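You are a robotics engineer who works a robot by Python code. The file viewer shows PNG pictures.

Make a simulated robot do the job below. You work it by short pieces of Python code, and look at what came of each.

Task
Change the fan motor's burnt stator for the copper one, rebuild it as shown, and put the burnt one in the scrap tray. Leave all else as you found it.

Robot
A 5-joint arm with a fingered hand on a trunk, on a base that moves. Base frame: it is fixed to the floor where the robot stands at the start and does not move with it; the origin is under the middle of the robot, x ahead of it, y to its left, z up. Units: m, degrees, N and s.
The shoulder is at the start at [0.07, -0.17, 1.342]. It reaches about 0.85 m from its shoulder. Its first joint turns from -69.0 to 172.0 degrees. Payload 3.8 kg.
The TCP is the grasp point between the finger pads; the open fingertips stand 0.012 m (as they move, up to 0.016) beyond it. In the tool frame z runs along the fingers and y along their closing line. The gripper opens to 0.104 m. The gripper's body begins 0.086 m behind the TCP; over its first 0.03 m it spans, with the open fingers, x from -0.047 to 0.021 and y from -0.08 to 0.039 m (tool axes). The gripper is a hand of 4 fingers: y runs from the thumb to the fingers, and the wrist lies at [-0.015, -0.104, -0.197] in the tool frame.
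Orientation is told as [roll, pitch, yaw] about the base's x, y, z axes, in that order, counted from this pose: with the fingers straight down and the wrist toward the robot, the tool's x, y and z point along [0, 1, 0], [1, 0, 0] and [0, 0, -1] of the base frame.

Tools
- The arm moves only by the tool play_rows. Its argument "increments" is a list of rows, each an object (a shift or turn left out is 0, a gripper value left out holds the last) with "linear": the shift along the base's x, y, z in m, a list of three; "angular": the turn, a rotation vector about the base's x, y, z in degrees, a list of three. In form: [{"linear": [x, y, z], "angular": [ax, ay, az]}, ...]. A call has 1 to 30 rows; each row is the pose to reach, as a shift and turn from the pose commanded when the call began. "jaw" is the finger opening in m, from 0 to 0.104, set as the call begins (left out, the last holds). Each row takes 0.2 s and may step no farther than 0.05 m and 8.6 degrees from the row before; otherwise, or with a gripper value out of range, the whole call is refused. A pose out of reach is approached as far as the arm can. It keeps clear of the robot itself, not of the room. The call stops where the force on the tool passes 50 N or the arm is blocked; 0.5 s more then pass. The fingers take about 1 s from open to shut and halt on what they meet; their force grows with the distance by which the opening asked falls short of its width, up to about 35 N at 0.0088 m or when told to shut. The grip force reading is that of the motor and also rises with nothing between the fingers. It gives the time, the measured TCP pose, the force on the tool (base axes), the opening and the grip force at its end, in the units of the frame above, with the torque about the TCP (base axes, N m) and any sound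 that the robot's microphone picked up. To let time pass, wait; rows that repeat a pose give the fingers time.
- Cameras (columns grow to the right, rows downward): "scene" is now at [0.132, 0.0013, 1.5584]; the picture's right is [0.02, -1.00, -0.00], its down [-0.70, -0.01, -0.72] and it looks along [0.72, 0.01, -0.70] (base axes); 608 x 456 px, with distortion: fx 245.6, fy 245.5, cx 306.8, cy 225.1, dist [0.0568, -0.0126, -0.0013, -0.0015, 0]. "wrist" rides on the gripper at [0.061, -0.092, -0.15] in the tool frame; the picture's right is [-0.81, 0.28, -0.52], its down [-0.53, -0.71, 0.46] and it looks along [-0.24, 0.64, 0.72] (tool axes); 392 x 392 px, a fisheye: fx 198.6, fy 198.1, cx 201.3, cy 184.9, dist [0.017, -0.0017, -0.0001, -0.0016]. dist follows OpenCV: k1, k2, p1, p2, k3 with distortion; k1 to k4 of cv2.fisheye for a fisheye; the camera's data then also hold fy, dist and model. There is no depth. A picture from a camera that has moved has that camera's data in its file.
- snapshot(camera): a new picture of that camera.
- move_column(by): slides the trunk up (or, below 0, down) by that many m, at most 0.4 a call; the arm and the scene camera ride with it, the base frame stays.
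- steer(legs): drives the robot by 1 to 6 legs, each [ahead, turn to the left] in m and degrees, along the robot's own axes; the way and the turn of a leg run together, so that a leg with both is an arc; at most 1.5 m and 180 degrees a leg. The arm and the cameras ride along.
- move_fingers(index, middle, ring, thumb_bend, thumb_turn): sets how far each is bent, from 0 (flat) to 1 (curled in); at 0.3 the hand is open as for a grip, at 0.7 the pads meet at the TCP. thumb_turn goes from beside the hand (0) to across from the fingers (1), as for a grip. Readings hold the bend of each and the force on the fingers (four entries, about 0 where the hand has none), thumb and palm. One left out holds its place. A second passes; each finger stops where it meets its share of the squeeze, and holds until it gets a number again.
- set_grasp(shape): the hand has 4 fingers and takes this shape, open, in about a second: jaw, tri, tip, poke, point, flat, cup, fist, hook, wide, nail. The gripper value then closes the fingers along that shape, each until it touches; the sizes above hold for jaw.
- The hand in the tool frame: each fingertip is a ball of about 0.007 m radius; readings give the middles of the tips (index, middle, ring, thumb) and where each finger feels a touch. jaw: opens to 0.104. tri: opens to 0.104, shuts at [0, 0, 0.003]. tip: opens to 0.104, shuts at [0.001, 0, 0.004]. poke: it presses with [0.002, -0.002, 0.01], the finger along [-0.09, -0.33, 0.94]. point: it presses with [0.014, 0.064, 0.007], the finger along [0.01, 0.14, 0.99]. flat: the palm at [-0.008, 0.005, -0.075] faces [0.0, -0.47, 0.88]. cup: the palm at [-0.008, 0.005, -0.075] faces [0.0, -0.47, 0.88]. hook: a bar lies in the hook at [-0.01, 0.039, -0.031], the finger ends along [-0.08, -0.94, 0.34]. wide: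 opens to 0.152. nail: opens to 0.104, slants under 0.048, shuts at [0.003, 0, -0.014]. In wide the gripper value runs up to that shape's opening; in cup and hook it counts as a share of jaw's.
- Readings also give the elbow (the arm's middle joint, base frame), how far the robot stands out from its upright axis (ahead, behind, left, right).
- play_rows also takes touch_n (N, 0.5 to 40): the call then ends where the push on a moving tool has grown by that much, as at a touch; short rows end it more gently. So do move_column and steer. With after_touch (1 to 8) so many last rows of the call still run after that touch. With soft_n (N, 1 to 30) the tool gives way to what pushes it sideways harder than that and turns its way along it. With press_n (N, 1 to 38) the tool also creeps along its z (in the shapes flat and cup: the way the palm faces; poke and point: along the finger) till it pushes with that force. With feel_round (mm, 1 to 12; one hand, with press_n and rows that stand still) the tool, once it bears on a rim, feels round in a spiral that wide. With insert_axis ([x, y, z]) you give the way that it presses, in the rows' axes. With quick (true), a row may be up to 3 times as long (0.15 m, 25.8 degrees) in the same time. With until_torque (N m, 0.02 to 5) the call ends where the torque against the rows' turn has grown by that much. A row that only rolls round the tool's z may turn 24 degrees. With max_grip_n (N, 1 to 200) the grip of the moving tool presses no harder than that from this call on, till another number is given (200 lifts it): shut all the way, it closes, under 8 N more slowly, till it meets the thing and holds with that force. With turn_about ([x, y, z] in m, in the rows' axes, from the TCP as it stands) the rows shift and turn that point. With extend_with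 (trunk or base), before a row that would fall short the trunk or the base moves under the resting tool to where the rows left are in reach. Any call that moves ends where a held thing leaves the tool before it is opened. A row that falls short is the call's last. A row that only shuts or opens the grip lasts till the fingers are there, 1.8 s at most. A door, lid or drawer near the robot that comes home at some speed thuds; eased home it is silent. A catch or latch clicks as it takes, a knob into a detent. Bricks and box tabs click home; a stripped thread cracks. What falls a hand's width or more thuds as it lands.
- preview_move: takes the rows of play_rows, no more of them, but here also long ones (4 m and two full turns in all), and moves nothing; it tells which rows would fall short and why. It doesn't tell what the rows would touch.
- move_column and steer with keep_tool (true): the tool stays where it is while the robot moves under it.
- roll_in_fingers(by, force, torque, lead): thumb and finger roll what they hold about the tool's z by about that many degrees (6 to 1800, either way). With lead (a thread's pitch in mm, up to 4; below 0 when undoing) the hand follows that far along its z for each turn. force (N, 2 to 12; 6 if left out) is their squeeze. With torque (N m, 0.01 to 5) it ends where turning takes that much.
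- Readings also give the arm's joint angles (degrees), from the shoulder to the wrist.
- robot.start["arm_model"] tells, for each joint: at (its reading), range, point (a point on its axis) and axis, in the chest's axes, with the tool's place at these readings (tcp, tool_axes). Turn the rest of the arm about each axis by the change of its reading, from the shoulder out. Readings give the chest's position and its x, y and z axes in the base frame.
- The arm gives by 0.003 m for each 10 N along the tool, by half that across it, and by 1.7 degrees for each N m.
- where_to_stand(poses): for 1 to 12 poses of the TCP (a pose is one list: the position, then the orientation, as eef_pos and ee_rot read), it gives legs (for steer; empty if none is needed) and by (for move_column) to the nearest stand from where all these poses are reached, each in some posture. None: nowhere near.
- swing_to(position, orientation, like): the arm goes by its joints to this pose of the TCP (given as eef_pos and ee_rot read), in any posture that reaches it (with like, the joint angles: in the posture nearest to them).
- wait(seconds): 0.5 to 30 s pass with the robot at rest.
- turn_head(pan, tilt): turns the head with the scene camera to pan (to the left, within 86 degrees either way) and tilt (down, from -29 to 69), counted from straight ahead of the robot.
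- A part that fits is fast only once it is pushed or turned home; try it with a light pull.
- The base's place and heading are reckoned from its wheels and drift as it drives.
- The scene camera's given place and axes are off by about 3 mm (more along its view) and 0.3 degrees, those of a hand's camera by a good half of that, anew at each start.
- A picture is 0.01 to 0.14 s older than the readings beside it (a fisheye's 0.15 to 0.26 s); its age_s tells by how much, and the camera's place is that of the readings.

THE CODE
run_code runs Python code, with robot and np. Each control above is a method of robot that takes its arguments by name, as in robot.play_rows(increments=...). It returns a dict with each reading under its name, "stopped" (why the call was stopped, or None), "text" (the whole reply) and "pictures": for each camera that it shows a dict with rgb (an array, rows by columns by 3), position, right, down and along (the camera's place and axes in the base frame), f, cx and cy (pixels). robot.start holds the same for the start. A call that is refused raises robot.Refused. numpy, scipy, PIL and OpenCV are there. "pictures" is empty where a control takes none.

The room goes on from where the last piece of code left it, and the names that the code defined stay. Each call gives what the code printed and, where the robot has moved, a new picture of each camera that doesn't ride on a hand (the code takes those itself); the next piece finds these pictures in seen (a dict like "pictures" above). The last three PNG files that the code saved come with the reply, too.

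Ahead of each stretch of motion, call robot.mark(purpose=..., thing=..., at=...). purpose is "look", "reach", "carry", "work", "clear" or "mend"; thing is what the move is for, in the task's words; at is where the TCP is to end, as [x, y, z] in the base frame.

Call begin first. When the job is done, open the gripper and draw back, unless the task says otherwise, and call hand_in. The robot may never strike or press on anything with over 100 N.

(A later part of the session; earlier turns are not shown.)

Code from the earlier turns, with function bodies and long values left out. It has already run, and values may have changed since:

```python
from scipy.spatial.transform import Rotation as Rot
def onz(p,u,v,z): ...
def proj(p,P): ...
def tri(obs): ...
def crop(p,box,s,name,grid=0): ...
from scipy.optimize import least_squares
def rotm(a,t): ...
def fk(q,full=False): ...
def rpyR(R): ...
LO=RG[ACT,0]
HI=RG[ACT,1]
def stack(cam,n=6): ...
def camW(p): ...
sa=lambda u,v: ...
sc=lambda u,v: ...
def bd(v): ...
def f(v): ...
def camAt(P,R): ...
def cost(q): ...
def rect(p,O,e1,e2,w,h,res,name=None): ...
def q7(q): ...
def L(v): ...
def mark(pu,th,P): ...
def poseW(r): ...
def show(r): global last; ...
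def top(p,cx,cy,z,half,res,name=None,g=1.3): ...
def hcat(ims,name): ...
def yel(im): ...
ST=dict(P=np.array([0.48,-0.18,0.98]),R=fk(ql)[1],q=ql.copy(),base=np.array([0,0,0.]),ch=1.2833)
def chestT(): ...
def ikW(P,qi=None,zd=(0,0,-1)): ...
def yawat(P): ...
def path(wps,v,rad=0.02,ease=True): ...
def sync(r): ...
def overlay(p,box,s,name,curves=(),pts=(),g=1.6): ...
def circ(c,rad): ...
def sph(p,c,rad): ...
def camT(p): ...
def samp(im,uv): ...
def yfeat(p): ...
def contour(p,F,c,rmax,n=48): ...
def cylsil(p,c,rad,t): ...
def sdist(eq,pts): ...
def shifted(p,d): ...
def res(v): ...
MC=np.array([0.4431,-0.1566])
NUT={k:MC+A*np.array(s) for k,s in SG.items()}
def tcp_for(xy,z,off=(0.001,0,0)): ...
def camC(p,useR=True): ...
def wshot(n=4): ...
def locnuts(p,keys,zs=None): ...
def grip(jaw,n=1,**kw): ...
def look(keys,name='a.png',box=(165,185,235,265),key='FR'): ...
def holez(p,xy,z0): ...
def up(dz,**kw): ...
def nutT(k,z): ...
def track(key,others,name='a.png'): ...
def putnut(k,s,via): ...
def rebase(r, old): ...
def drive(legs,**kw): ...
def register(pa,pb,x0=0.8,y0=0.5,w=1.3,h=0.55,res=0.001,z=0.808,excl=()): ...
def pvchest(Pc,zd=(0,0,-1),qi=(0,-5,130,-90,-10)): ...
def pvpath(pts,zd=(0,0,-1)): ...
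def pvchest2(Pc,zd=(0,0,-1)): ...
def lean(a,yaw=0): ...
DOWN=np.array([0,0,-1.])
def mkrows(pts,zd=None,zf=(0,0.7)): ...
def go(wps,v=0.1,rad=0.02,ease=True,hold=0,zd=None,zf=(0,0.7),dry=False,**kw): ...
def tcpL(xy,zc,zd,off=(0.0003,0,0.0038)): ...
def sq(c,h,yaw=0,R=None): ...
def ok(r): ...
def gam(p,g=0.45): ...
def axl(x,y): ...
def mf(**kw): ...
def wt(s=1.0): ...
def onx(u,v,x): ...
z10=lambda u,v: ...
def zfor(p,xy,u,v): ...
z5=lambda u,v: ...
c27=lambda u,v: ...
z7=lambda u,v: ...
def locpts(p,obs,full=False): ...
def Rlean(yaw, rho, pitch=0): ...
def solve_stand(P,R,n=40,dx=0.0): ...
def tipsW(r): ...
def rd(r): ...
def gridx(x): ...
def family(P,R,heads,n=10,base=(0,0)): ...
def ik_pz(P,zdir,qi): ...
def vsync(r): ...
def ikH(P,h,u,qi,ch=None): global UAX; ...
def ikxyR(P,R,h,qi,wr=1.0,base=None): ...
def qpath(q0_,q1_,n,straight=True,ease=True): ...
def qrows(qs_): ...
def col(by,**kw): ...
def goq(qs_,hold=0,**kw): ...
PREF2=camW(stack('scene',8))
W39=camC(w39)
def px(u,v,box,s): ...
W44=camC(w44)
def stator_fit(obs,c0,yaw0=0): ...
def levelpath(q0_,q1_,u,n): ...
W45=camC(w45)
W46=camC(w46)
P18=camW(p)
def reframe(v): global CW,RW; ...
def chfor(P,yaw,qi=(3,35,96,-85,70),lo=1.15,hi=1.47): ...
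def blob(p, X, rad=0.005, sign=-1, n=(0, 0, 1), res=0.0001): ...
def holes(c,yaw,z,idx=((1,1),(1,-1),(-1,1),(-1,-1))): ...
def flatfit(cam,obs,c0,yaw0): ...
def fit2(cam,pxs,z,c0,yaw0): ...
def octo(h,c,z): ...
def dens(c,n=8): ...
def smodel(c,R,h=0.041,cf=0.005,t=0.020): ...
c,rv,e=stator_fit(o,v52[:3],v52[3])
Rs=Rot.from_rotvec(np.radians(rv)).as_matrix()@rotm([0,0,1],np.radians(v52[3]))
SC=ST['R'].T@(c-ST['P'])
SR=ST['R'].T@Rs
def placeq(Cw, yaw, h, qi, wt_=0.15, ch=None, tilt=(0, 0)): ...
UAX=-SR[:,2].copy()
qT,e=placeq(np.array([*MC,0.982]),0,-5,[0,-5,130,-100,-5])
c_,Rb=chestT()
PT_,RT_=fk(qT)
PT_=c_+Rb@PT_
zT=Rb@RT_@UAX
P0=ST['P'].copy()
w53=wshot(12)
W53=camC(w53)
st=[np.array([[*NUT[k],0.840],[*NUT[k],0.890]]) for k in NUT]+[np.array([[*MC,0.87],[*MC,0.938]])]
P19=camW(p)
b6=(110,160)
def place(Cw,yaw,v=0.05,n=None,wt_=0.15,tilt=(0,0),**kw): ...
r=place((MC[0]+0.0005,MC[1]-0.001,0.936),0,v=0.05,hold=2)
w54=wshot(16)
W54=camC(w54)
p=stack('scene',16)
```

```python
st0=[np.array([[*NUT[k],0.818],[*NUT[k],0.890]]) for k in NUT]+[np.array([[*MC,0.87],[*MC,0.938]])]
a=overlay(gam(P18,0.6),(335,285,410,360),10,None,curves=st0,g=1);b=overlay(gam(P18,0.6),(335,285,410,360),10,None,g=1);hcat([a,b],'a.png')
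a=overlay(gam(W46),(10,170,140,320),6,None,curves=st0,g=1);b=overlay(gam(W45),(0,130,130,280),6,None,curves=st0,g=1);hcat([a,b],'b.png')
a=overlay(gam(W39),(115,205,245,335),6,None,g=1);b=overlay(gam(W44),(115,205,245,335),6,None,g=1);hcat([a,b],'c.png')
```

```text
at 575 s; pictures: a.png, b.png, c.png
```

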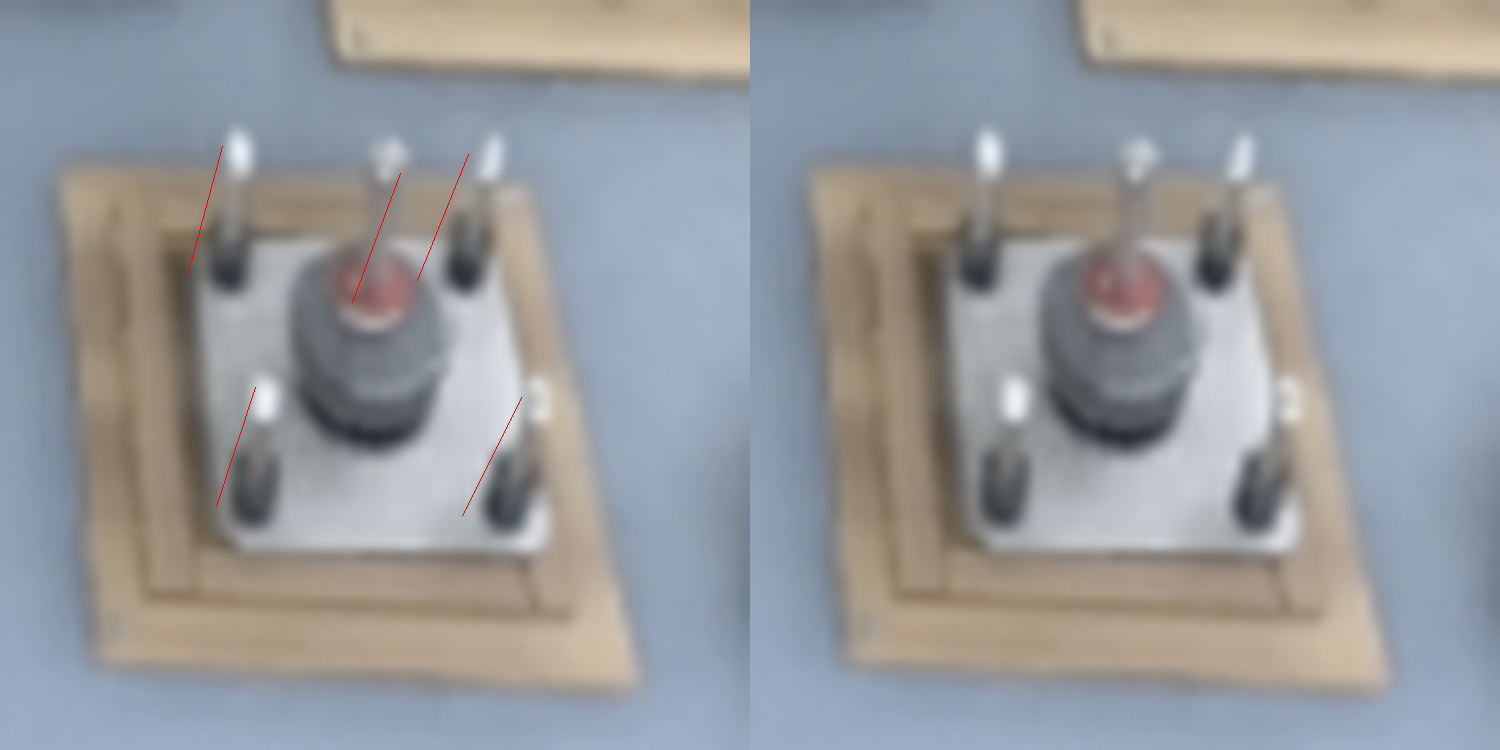

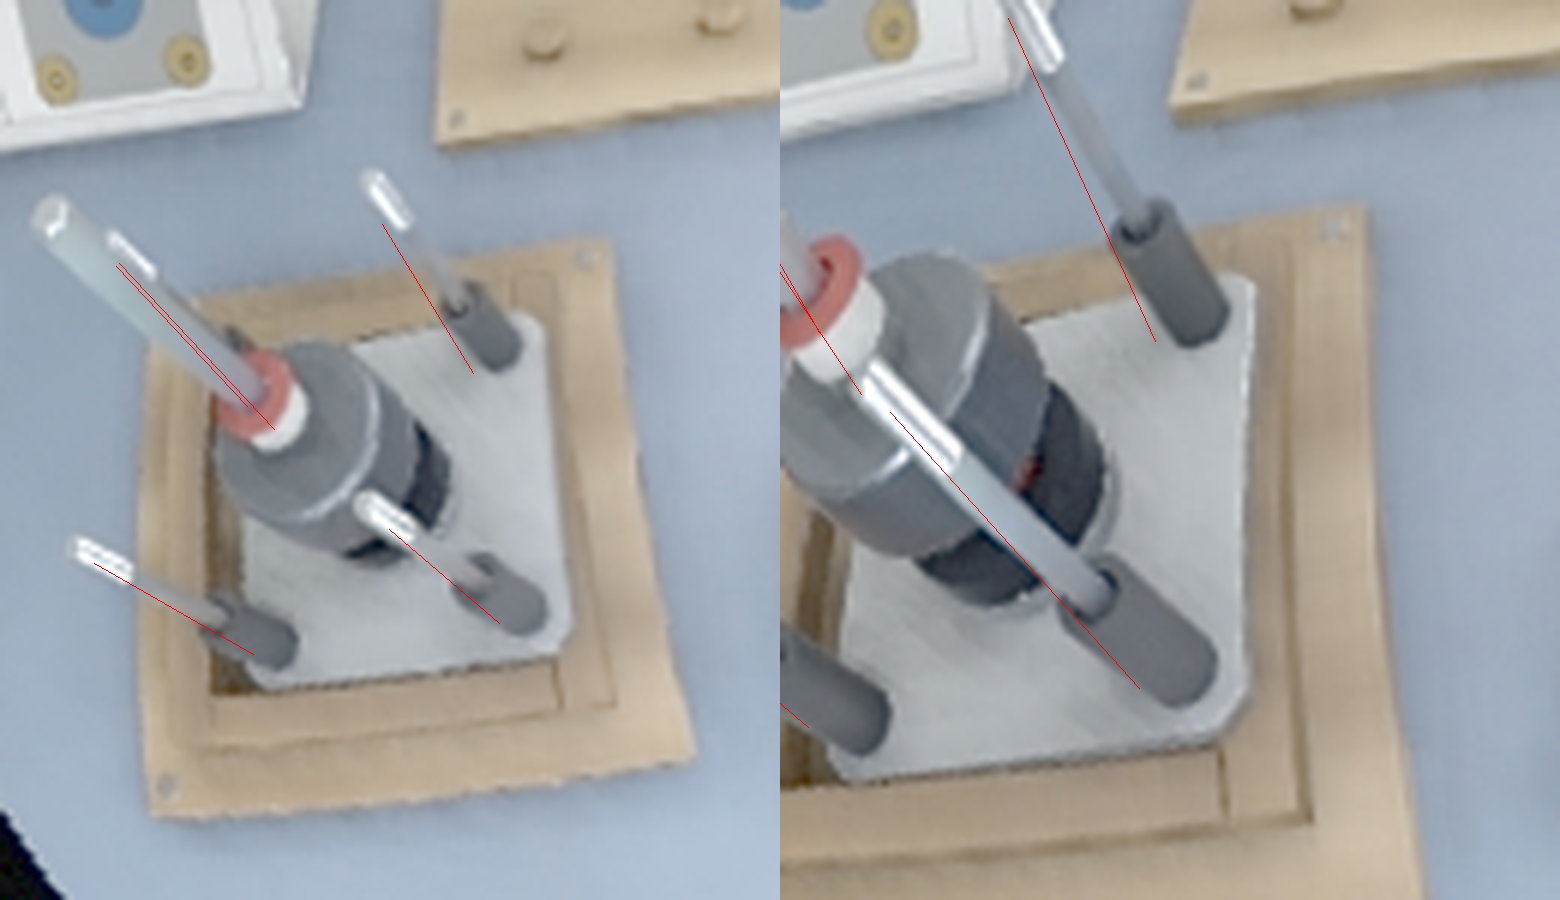

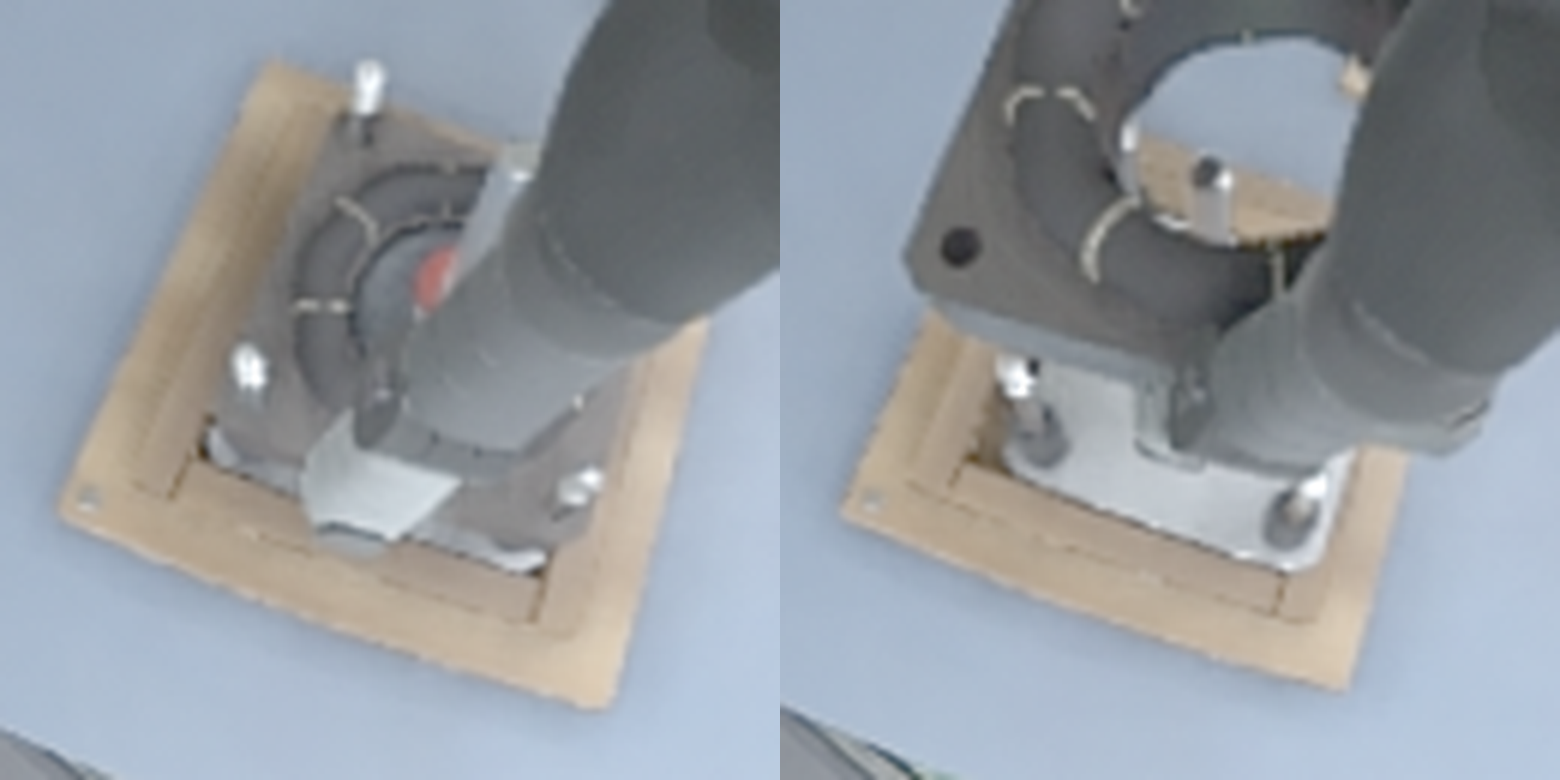

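```python
def fixcam(p):  # pictures taken before the frame correction
    q=dict(p);q['position']=np.array(p['position'])+[0.00045,0.00115,0];return q
A46,A45,A18=fixcam(W46),fixcam(W45),fixcam(P18)
p46=lambda u,v:px(u,v,(10,170),6);p45=lambda u,v:px(u-780,v,(0,130),6);p18=lambda u,v:px(u,v,(335,285),10);p53=lambda u,v:px(u,v,(110,160),6)
h_=0.033
o=[(A46,(h_,-h_,0.072),p46(374,180),1),(A46,(-h_,-h_,0.072),p46(368,504),1),(A46,(-h_,h_,0.072),p46(77,547),1),(A46,(0,0,0.12),p46(50,218),.7),
   (A46,(h_,-h_,0.022),p46(461,303),1),(A46,(-h_,-h_,0.022),p46(480,577),1),(A46,(-h_,h_,0.022),p46(222,617),1),
   (A45,(h_,-h_,0.022),p45(1139,225),1),(A45,(-h_,-h_,0.022),p45(1097,595),1),(A45,(-h_,-h_,0.072),p45(877,381),1),
   (A18,(h_,h_,0.072),p18(239,142),1),(A18,(h_,-h_,0.072),p18(494,146),1),(A18,(-h_,h_,0.072),p18(266,387),1),(A18,(-h_,-h_,0.072),p18(540,389),1),(A18,(0,0,0.12),p18(389,157),1),
   (W53,(-h_,h_,0.072),p53(163,571),1),(W53,(h_,-h_,0.072),p53(542,446),1),(W54,(-h_,h_,0.072),p53(192,517),1),(W54,(0,0,0.12),p53(543,310),1),(W54,(-h_,h_,0.022),p53(172,560),1)]
cB,rvB,e=stator_fit(o,np.array([*MC,0.82]));print(cB,rvB,e);RB=Rot.from_rotvec(np.radians(rvB)).as_matrix()
for X in [(0,-0.043,0),(0,0.043,0),(h_,-h_,0.011),(-h_,-h_,0.011),(h_,-h_,0.072),(-h_,-h_,0.072),(0,0,0.035),(0,0,0.12)]: print(X,(cB+RB@X).round(4))
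print('rim NR inner',tri([(A46,*p46(556,657)),(A45,*p45(1221,752))]) if False else '')
```

```text
[ 0.4448 -0.1638  0.8225] [-5.9936 -0.3622 -0.2643] 4.62581145736604
(0, -0.043, 0) [ 0.4446 -0.2066  0.827 ]
(0, 0.043, 0) [ 0.445 -0.121  0.818]
(0.033, -0.033, 0.011) [ 0.4776 -0.1956  0.8371]
(-0.033, -0.033, 0.011) [ 0.4116 -0.1953  0.8366]
(0.033, -0.033, 0.072) [ 0.4772 -0.1892  0.8977]
(-0.033, -0.033, 0.072) [ 0.4112 -0.1889  0.8973]
(0, 0, 0.035) [ 0.4446 -0.1601  0.8573]
(0, 0, 0.12) [ 0.4441 -0.1513  0.9418]
rim NR inner 
at 575 s; pictures: none, as the robot has not moved
```

```python
def T_(nm,obs):
    X,e=tri([(p_,*uv) for p_,uv in obs]);print(nm,X.round(4),np.abs(e).max().round(1));return X
T_('FR top',[(A46,p46(374,180)),(A18,p18(494,146)),(W53,p53(542,446))])
T_('NR top',[(A46,p46(368,504)),(A18,p18(540,389)),(A45,p45(877,381))])
T_('NL top',[(A46,p46(77,547)),(A18,p18(266,387)),(W53,p53(163,571)),(W54,p53(192,517))])
T_('shaft',[(A46,p46(50,218)),(A18,p18(389,157)),(W54,p53(543,310))])
T_('FR sp',[(A46,p46(461,303)),(A45,p45(1139,225)),(A18,p18(472,228))])
T_('NR sp',[(A46,p46(480,577)),(A45,p45(1097,595)),(A18,p18(517,468))])
T_('NL sp',[(A46,p46(222,617)),(W54,p53(172,560)),(A18,p18(257,462))])
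T_('plate NR a',[(A46,p46(553,653)),(A45,p45(1215,732)),(W54,p53(428,760)),(W53,p53(372,775))])
T_('rim NR seam end',[(A46,p46(559,709)),(A45,p45(1226,818)),(W54,p53(389,808)),(W53,p53(338,816))])
T_('rim NL inner',[(A46,p46(210,695)),(W54,p53(66,588)),(W53,p53(62,633)),(A18,p18(194,550))])
T_('rim NR outer',[(A46,p46(612,704)),(A45,p45(1308,818)),(A18,p18(570,608)),(W54,p53(432,823))])
T_('board NR',[(A46,p46(694,750)),(A18,p18(636,682)),(W54,p53(446,893)),(W53,p53(392,890))])
T_('board FR screw',[(A46,p46(588,259)),(A45,p45(1335,227))])
```

```text
FR top [ 0.4755 -0.1901  0.9005] 3.3
NR top [ 0.4104 -0.1899  0.8977] 2.5
NL top [ 0.4084 -0.1235  0.8972] 2.5
shaft [ 0.4418 -0.1489  0.9504] 3.2
FR sp [ 0.4765 -0.1962  0.8498] 2.3
NR sp [ 0.4107 -0.1954  0.8496] 1.6
NL sp [ 0.4112 -0.1292  0.8465] 0.3
plate NR a [ 0.4012 -0.2024  0.8233] 1.6
rim NR seam end [ 0.389  -0.2003  0.817 ] 1.0
rim NL inner [ 0.3989 -0.1141  0.8252] 1.1
rim NR outer [ 0.3886 -0.2126  0.8155] 1.0
board NR [ 0.3763 -0.2274  0.8039] 0.9
board FR screw [ 0.5169 -0.219   0.7989] 0.3
at 575 s; pictures: none, as the robot has not moved
```

```python
SPc=np.array([0.448,-0.457,0.822]);print(yawat(SPc))
mark('mend','copper stator',SPc)
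P0=ST['P'].copy()
r=go([P0+[0,0.002,0.056],(0.442,-0.26,0.985),(*SPc[:2],0.91),(*SPc[:2],0.835)],v=0.11,rad=0.022,zd=DOWN);rd(r);ok(r)
r=go([(*SPc[:2],0.815)],v=0.015,ease=False,touch_n=6);rd(r)
w55=wshot(6);W55=camC(w55);overlay(gam(W55),(60,90,360,390),3.3,'a.png',g=1)
```

```text
(np.float64(-63.16), np.float64(0.0), array([  5.,  30.,  95., -79.,  62.]))
t 580.2 stop None P [ 0.4453 -0.4577  0.8365] rpy [  3.1   0.2 -64.9] F [-0.3  1.  -7.6] T [0.   0.   0.02] open 0.0759 gf 24.5 ff [12.2, 12.5, 0.0, 0.1, 24.7, 0.0] chestz 1.2866 q [  5.3  31.1  97.9 -82.7  63.9]
  | touch: [[0.0078, 0.0429, 0.0033], [-0.0096, 0.0429, 0.0047], -, [0.0039, -0.039, 0.0032]]
  | joints allow a turn about the tool's z of: [0.0, 0.0]
  cmd [ 0.448 -0.457  0.835] [  2.9   0.5 -64.8] fk [ 0.4465 -0.4569  0.8382]
   mean None [0.38, 0.39, 0.3, 0.55, 0.97] [[0.0073, 0.0478, 0.0045], [-0.0111, 0.0465, 0.0051], [-0.0267, 0.0587, 0.0001], [0.0042, -0.0434, 0.0032]] ['touch: [[0.0078, 0.0429, 0.0033], [-0.0096, 0.0429, 0.0047], -, [0.0039, -0.039, 0.0032]]']
t 582.4 stop stopped in row 7: the force on the tool changed by as much as was asked; the commanded pose now lies on the row's line, as far along as the tool got P [ 0.4443 -0.4601  0.8217] rpy [  2.9  -0.2 -62.6] F [-0.3 -1.4 -6.1] T [-0.08 -0.05 -0.01] open 0.0759 gf 25.9 ff [12.4, 13.4, 0.0, 0.0, 25.3, 0.0] chestz 1.2865 q [  4.3  30.8  95.8 -78.6  62.3]
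  | touch: [[0.0091, 0.0432, 0.003], [-0.0098, 0.0426, 0.0047], -, [0.0044, -0.039, 0.0027]]
  | joints allow a turn about the tool's z of: [0.0, 0.0]
  | stopped in row 7: the force on the tool changed by as much as was asked; the commanded pose now lies on the row's line, as far along as the tool got
  cmd [ 0.445  -0.4594  0.8217] [  2.9  -0.2 -62.6] fk [ 0.4456 -0.4588  0.8228]
   mean None [0.39, 0.39, 0.3, 0.54, 0.97] [[0.0077, 0.047, 0.0052], [-0.0111, 0.0465, 0.0051], [-0.0267, 0.0587, 0.0001], [0.0042, -0.0434, 0.0032]] ['touch: [[0.0091, 0.0432, 0.003], [-0.0098, 0.0426, 0.0047], -, [0.0044, -0.039, 0.0027]]']
at 582 s; pictures: scene, a.png
```

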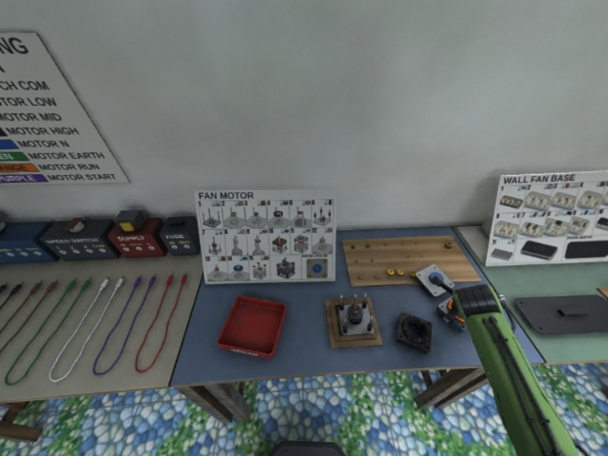

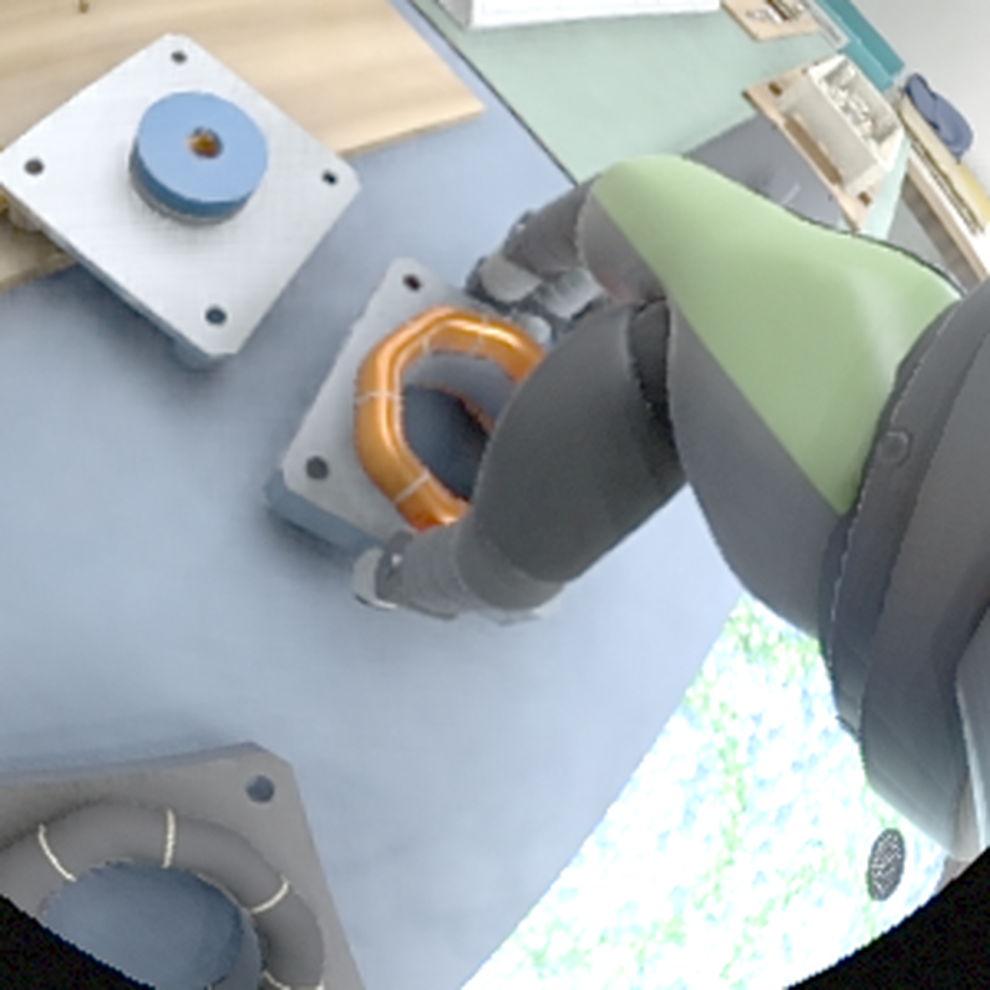

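```python
r=grip(0.104,n=2)
UAX=np.array([0,0,1.]);ST['zd']=ST['R']@UAX
PU=np.array([0.444,-0.209,0.845])
for a_ in (0,2,3): 
    q,e,R=ikW(PU,None,lean(a_));print(a_,rpyR(R).round(1),R@[0.006,0.033,0.004],R@[0,-0.033,0.003])
mark('mend','motor base',PU)
P0=ST['P'].copy()
r=go([P0+[0,0,0.03]],v=0.08,ease=False,zd=DOWN);ok(r)
r=go([P0+[0,0,0.075],(0.444,-0.228,0.90),],v=0.15,rad=0.04,zd=lean(2.5),jaw=0.052,hold=1);ok(r);rd(r)
w56=wshot(12);W56=camC(w56)
stB=[np.array([cB+RB@[0.033*a,0.033*b,0],cB+RB@[0.033*a,0.033*b,0.072]]) for a in(1,-1) for b in(1,-1)]
overlay(gam(W56),(70,150,230,310),6,'a.png',curves=stB,g=1)
p=stack('scene',16);P21=camW(p);crop(gam(p,0.6),(315,270,395,355),10,'c.png')
```

```text
t 583.9 stop None P [ 0.447  -0.4585  0.821 ] rpy [  3.    0.  -62.6] F [ 0.2  0.  -0.4] T [-0.01 -0.   -0.04] open 0.0961 gf 0.0 ff [0.2, 0.0, 0.0, 0.0, 0.0, 0.1] chestz 1.2856 q [  4.5  30.5  95.4 -78.3  62.1]
  | mean force: [-0.11, -0.32, -1.16]
  | joints allow a turn about the tool's z of: [0.0, 0.0]
[[0.0064, 0.0576, 0.0035], [-0.0111, 0.0594, 0.0035], [-0.0267, 0.0587, 0.0001], [-0.0002, -0.06, 0.0009]]
0 [ 0.  -0.  -8.3] [ 0.0335  0.0012 -0.004 ] [-0.0327  0.0047 -0.003 ]
2 [-2.  -0.2 -5.2] [ 0.0334  0.0028 -0.0041] [-0.0329  0.0029 -0.0031]
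3 [-3.  -0.2 -3.7] [ 0.0333  0.0036 -0.0042] [-0.0329  0.002  -0.0031]
t 584.7 stop None P [ 0.4443 -0.4586  0.8507] rpy [  0.4   0.3 -63.3] F [ 0.2 -0.1 -0.2] T [ 0.01 -0.02  0.  ] open 0.0961 gf 0.0 ff [0.1, 0.0, 0.0, 0.0, 0.0, 0.0] chestz 1.2856 q [  6.9  31.3  98.9 -86.3  60.1]
  | joints allow a turn about the tool's z of: [0.0, 0.0]
  cmd [ 0.445  -0.4594  0.8517] [  0.   -0.  -63.1] fk [ 0.4461 -0.4576  0.8502]
Traceback (most recent call last):
  File "code131", line 9, in <module>
    r=go([P0+[0,0,0.075],(0.444,-0.228,0.90),],v=0.15,rad=0.04,zd=lean(2.5),jaw=0.052,hold=1);ok(r);rd(r)
  File "code50", line 15, in go
    r=robot.play_rows(increments=rows,**kw);show(r)
Refused: row 3 steps farther than a row can; nothing moved
at 585 s; pictures: scene
```

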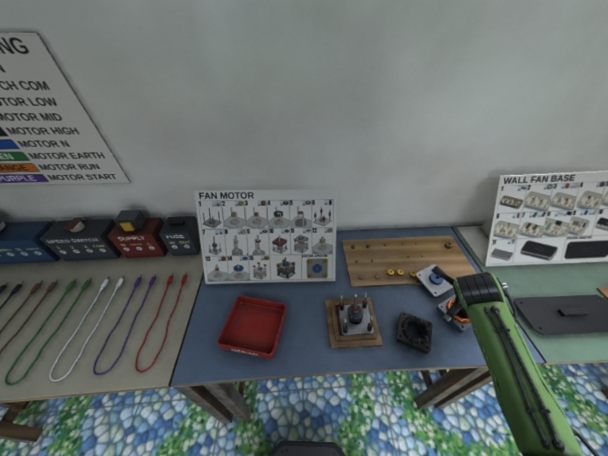

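```python
r=go([P0+[0,0,0.085],(0.444,-0.228,0.90),],v=0.10,rad=0.04,zd=lean(2.0),jaw=0.052,hold=1);ok(r);rd(r)
w56=wshot(12);W56=camC(w56)
stB=[np.array([cB+RB@[0.033*a,0.033*b,0],cB+RB@[0.033*a,0.033*b,0.072]]) for a in(1,-1) for b in(1,-1)]
overlay(gam(W56),(70,150,230,310),6,'a.png',curves=stB,g=1)
p=stack('scene',16);P21=camW(p);crop(gam(p,0.6),(315,270,395,355),10,'c.png')
```

```text
t 590.7 stop None P [ 0.4438 -0.2274  0.8987] rpy [ -1.6   0.1 -10. ] F [-0.4 -0.5  0.1] T [-0.01  0.03  0.02] open 0.0511 gf 0.1 ff [0.1, 0.1, 0.0, 0.0, 0.0, 0.0] chestz 1.2856 q [  2.4   5.2 124.8 -90.6   6. ]
  | joints allow a turn about the tool's z of: [0.0, 0.0]
  cmd [ 0.444 -0.228  0.9  ] [-2.  -0.3 -9.9] fk [ 0.4452 -0.2261  0.8986]
   mean None [0.5, 0.5, 0.5, 0.51, 1.0] [[0.0061, 0.033, 0.0044], [-0.0114, 0.0328, 0.0041], [-0.0266, 0.0348, 0.0004], [0.0003, -0.0328, 0.0032]] []
at 591 s; pictures: scene, a.png, c.png
```

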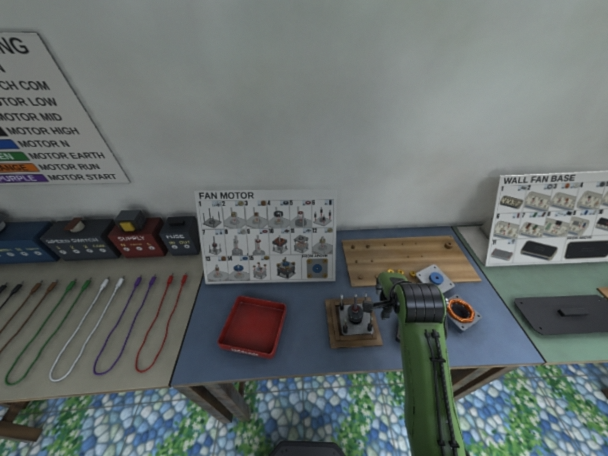

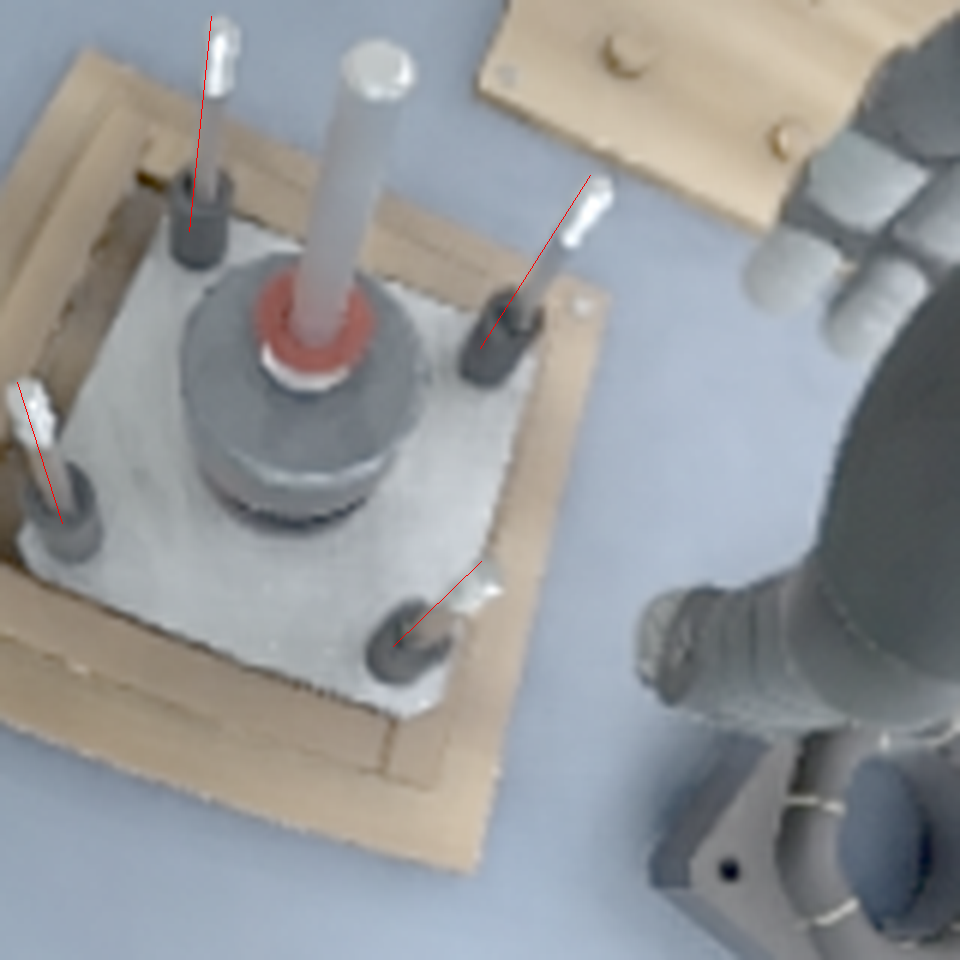

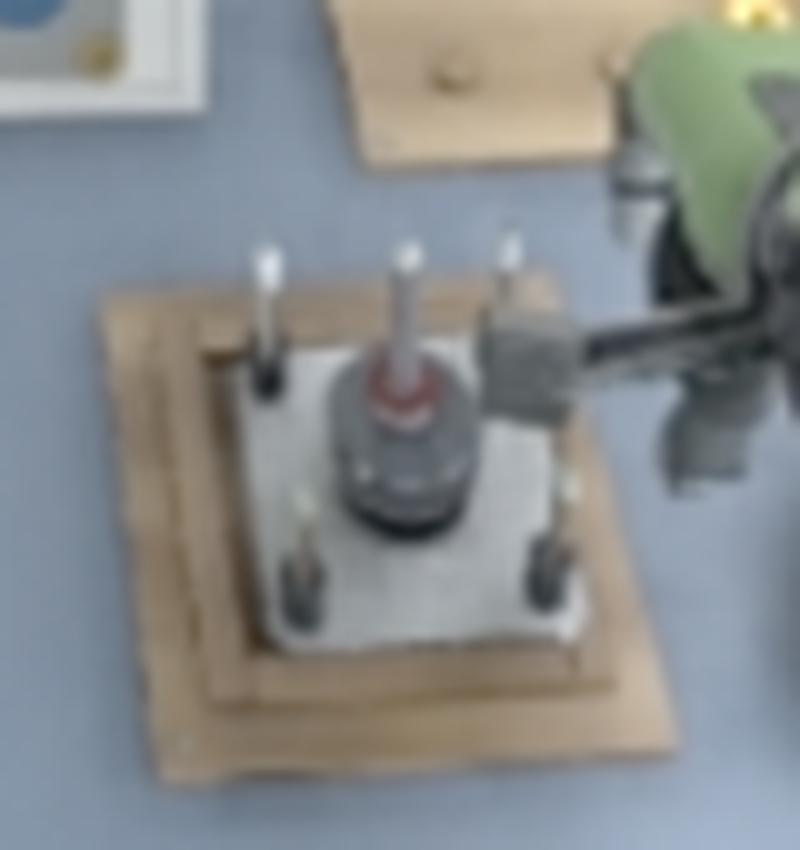

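```python
p56=lambda u,v:px(u,v,(70,150),6)
K4={'FL':(1,1),'FR':(1,-1),'NL':(-1,1),'NR':(-1,-1)}
tops={'FL':(224,30),'FR':(598,189),'NL':(27,394),'NR':(484,580)};bases={'FL':(198,245),'FR':(484,362),'NL':(70,535),'NR':(398,655)};spt={'FL':(202,190),'FR':(517,316),'NL':(60,492),'NR':(421,628)}
def f(v):
    R=Rot.from_rotvec(v[3:6]).as_matrix();out=[]
    for D,z in ((tops,v[6]),(bases,0),(spt,v[7])):
        for k,uv in D.items(): out.append(proj(W56,v[:3]+R@[0.033*K4[k][0],0.033*K4[k][1],z])[0]-p56(*uv))
    return np.concatenate(out)
rr=least_squares(f,np.r_[cB,np.radians(rvB),0.072,0.022],x_scale=[.001]*3+[.02]*3+[.001]*2);v_=rr.x;print(v_[:3],np.degrees(v_[3:6]),v_[6:],np.abs(rr.fun).max())
RB=Rot.from_rotvec(v_[3:6]).as_matrix();cB=v_[:3]
for X in [(0,-0.043,0),(0,0.043,0),(h_,-h_,0),(h_,-h_,v_[7]),(-h_,-h_,0),(-h_,-h_,v_[7]),(h_,-h_,v_[6]),(-h_,h_,v_[6])]: print(X,(cB+RB@X).round(4))
print(proj(W56,cB+RB@[0,0,0.13]),p56(379,70))
for z in (0.815,0.82,0.825): print(z,onz(W56,*p56(385,770),z),onz(W56,*p56(437,788),z),onz(W56,*p56(135,175),z))
```

```text
[ 0.4448 -0.1662  0.8176] [-6.0774 -0.859  -0.9111] [0.0751 0.0254] 1.041235313495946
(0, -0.043, 0) [ 0.4441 -0.2089  0.8222]
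(0, 0.043, 0) [ 0.4455 -0.1234  0.8131]
(0.033, -0.033, 0) [ 0.4772 -0.1995  0.8216]
(0.033, -0.033, np.float64(0.025449037620478714)) [ 0.4769 -0.1968  0.8469]
(-0.033, -0.033, 0) [ 0.4112 -0.1985  0.8206]
(-0.033, -0.033, np.float64(0.025449037620478714)) [ 0.4109 -0.1958  0.8459]
(0.033, -0.033, np.float64(0.07509072148379155)) [ 0.4762 -0.1915  0.8963]
(-0.033, 0.033, np.float64(0.07509072148379155)) [ 0.4113 -0.1249  0.8883]
[[137.5685 159.704 ]] [132.6667 161.1667]
0.815 [ 0.3897 -0.2033  0.815 ] [ 0.3892 -0.2142  0.815 ] [ 0.4867 -0.1147  0.815 ]
0.82 [ 0.3891 -0.2021  0.82  ] [ 0.3886 -0.2127  0.82  ] [ 0.4841 -0.1154  0.82  ]
0.825 [ 0.3886 -0.2009  0.825 ] [ 0.3881 -0.2113  0.825 ] [ 0.4814 -0.1161  0.825 ]
at 591 s; pictures: none, as the robot has not moved
```

```python
r=go([(0.444,-0.226,0.86),(0.444,-0.218,0.843)],v=0.07,rad=0.015);ok(r)
mark('mend','motor base',(0.444,-0.2035,0.843))
r=go([(0.444,-0.2035,0.843)],v=0.01,ease=False,touch_n=6,hold=2);rd(r)
w57=wshot(8);W57=camC(w57)
overlay(gam(W57),(70,130,260,320),5,'a.png',curves=st0,g=1)
p=stack('scene',16);P22=camW(p);overlay(gam(P22,0.6),(315,270,395,355),10,'c.png',curves=st0,g=1)
```

```text
t 592.1 stop None P [ 0.4459 -0.2167  0.841 ] rpy [-1.7  0.3 -7.2] F [-0.6 -0.2  0.5] T [ 0.02  0.01 -0.02] open 0.0511 gf 0.2 ff [0.0, 0.1, 0.0, 0.0, 0.1, 0.1] chestz 1.2856 q [ -1.8   3.2 116.8 -78.4   2.7]
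  | joints allow a turn about the tool's z of: [0.0, 0.0]
  cmd [ 0.444 -0.218  0.843] [-2.  -0.2 -7. ] fk [ 0.4462 -0.2157  0.8406]
t 594.5 stop stopped in row 9: the force on the tool changed by as much as was asked; the commanded pose now lies on the row's line, as far along as the tool got P [ 0.4452 -0.2029  0.8414] rpy [-1.5  0.2 -4.3] F [-0.8 -7.3  0.6] T [ 0.18 -0.07  0.01] open 0.0541 gf 0.0 ff [4.4, 0.0, 0.0, 0.0, 5.1, 0.0] chestz 1.287 q [ -1.9   1.1 117.  -78.4  -0.8]
  | touch: [[0.0109, 0.0325, 0.0026], -, -, [0.0077, -0.0354, -0.0478]]
  | joints allow a turn about the tool's z of: [0.0, 0.0]
  | stopped in row 9: the force on the tool changed by as much as was asked; the commanded pose now lies on the row's line, as far along as the tool got
  cmd [ 0.444  -0.2035  0.843 ] [-2.  -0.1 -4.1] fk [ 0.4462 -0.2019  0.8421]
   mean None [0.49, 0.5, 0.5, 0.47, 1.0] [[0.0052, 0.0338, 0.004], [-0.0114, 0.0328, 0.0041], [-0.0266, 0.0348, 0.0004], [-0.0015, -0.0355, 0.0029]] ['touch: [[0.0109, 0.0325, 0.0026], -, -, [0.0077, -0.0354, -0.0478]]']
at 594 s; pictures: scene, a.png, c.png
```

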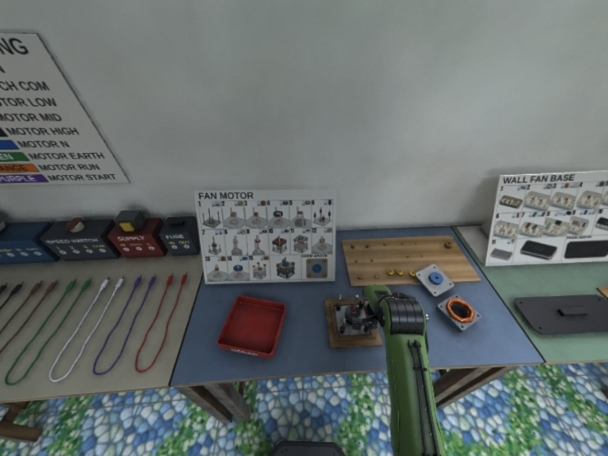

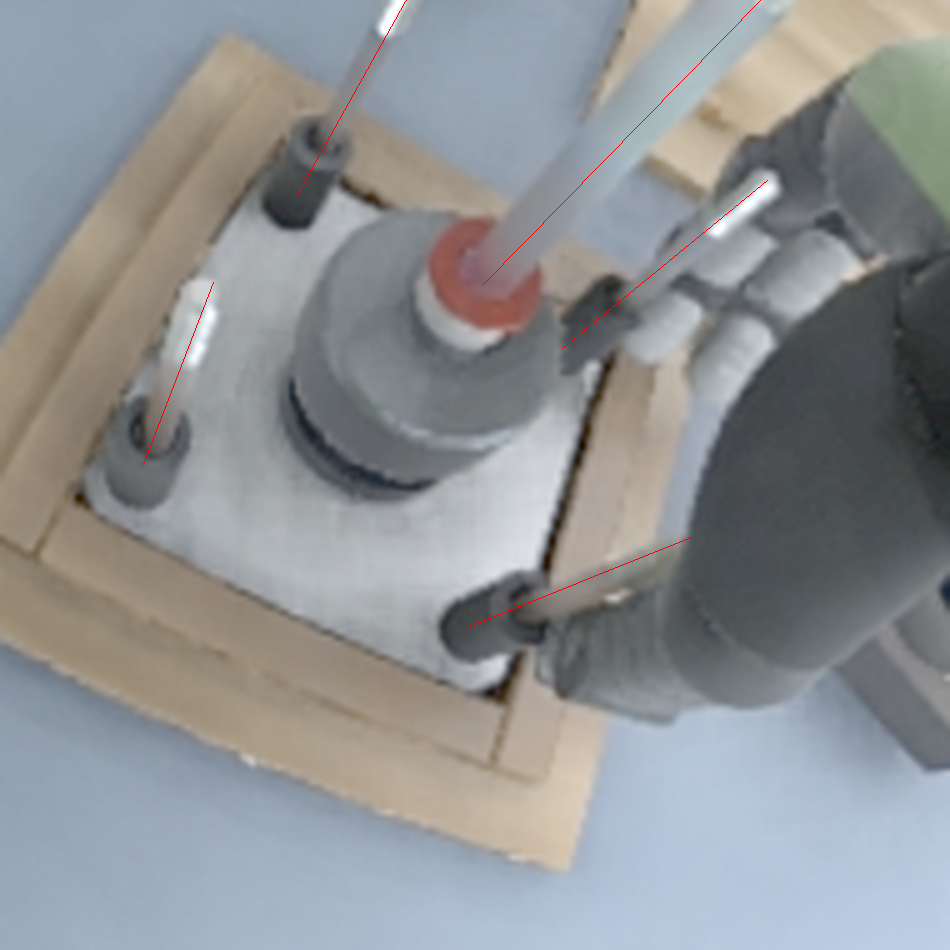

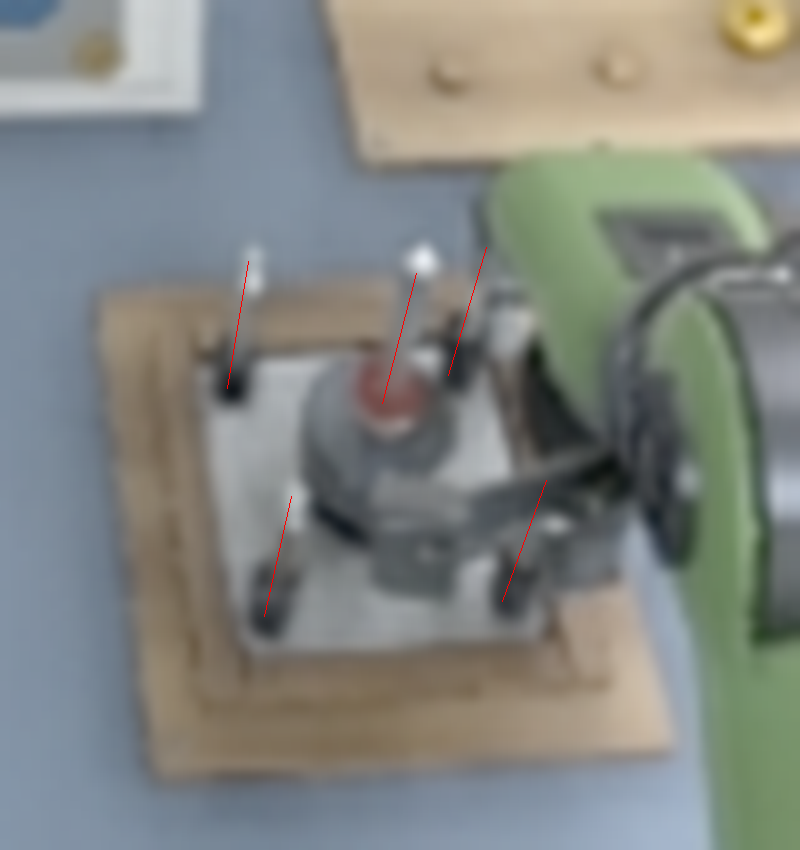

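```python
mark('clear','motor base',(0.444,-0.228,0.905))
r=go([(0.444,-0.222,0.846),(0.444,-0.228,0.905)],v=0.08,rad=0.015,zd=DOWN,hold=2);ok(r)
w58=wshot(16);W58=camC(w58)
overlay(gam(W58),(60,145,220,305),6,'a.png',curves=st0,g=1)
overlay(gam(W58),(60,145,220,305),6,'b.png',g=1)
p=stack('scene',16);P23=camW(p);top(gam(P23,0.6),0.46,-0.42,0.831,0.12,0.0003,'c.png',g=1)
```

```text
t 596.5 stop None P [ 0.4455 -0.2268  0.9039] rpy [  0.3   0.2 -13.3] F [-0.4 -0.   0.6] T [0.01 0.02 0.01] open 0.0514 gf 0.1 ff [0.1, 0.1, 0.0, 0.1, 0.0, 0.1] chestz 1.2858 q [  2.9   5.6 125.3 -91.7  10. ]
  | mean force: [0.05, -0.04, -0.11]
  | joints allow a turn about the tool's z of: [0.0, 0.0]
  cmd [ 0.444 -0.228  0.905] [ -0.   -0.  -13.1] fk [ 0.4463 -0.2266  0.9039]
at 597 s; pictures: scene, a.png, b.png, c.png
```

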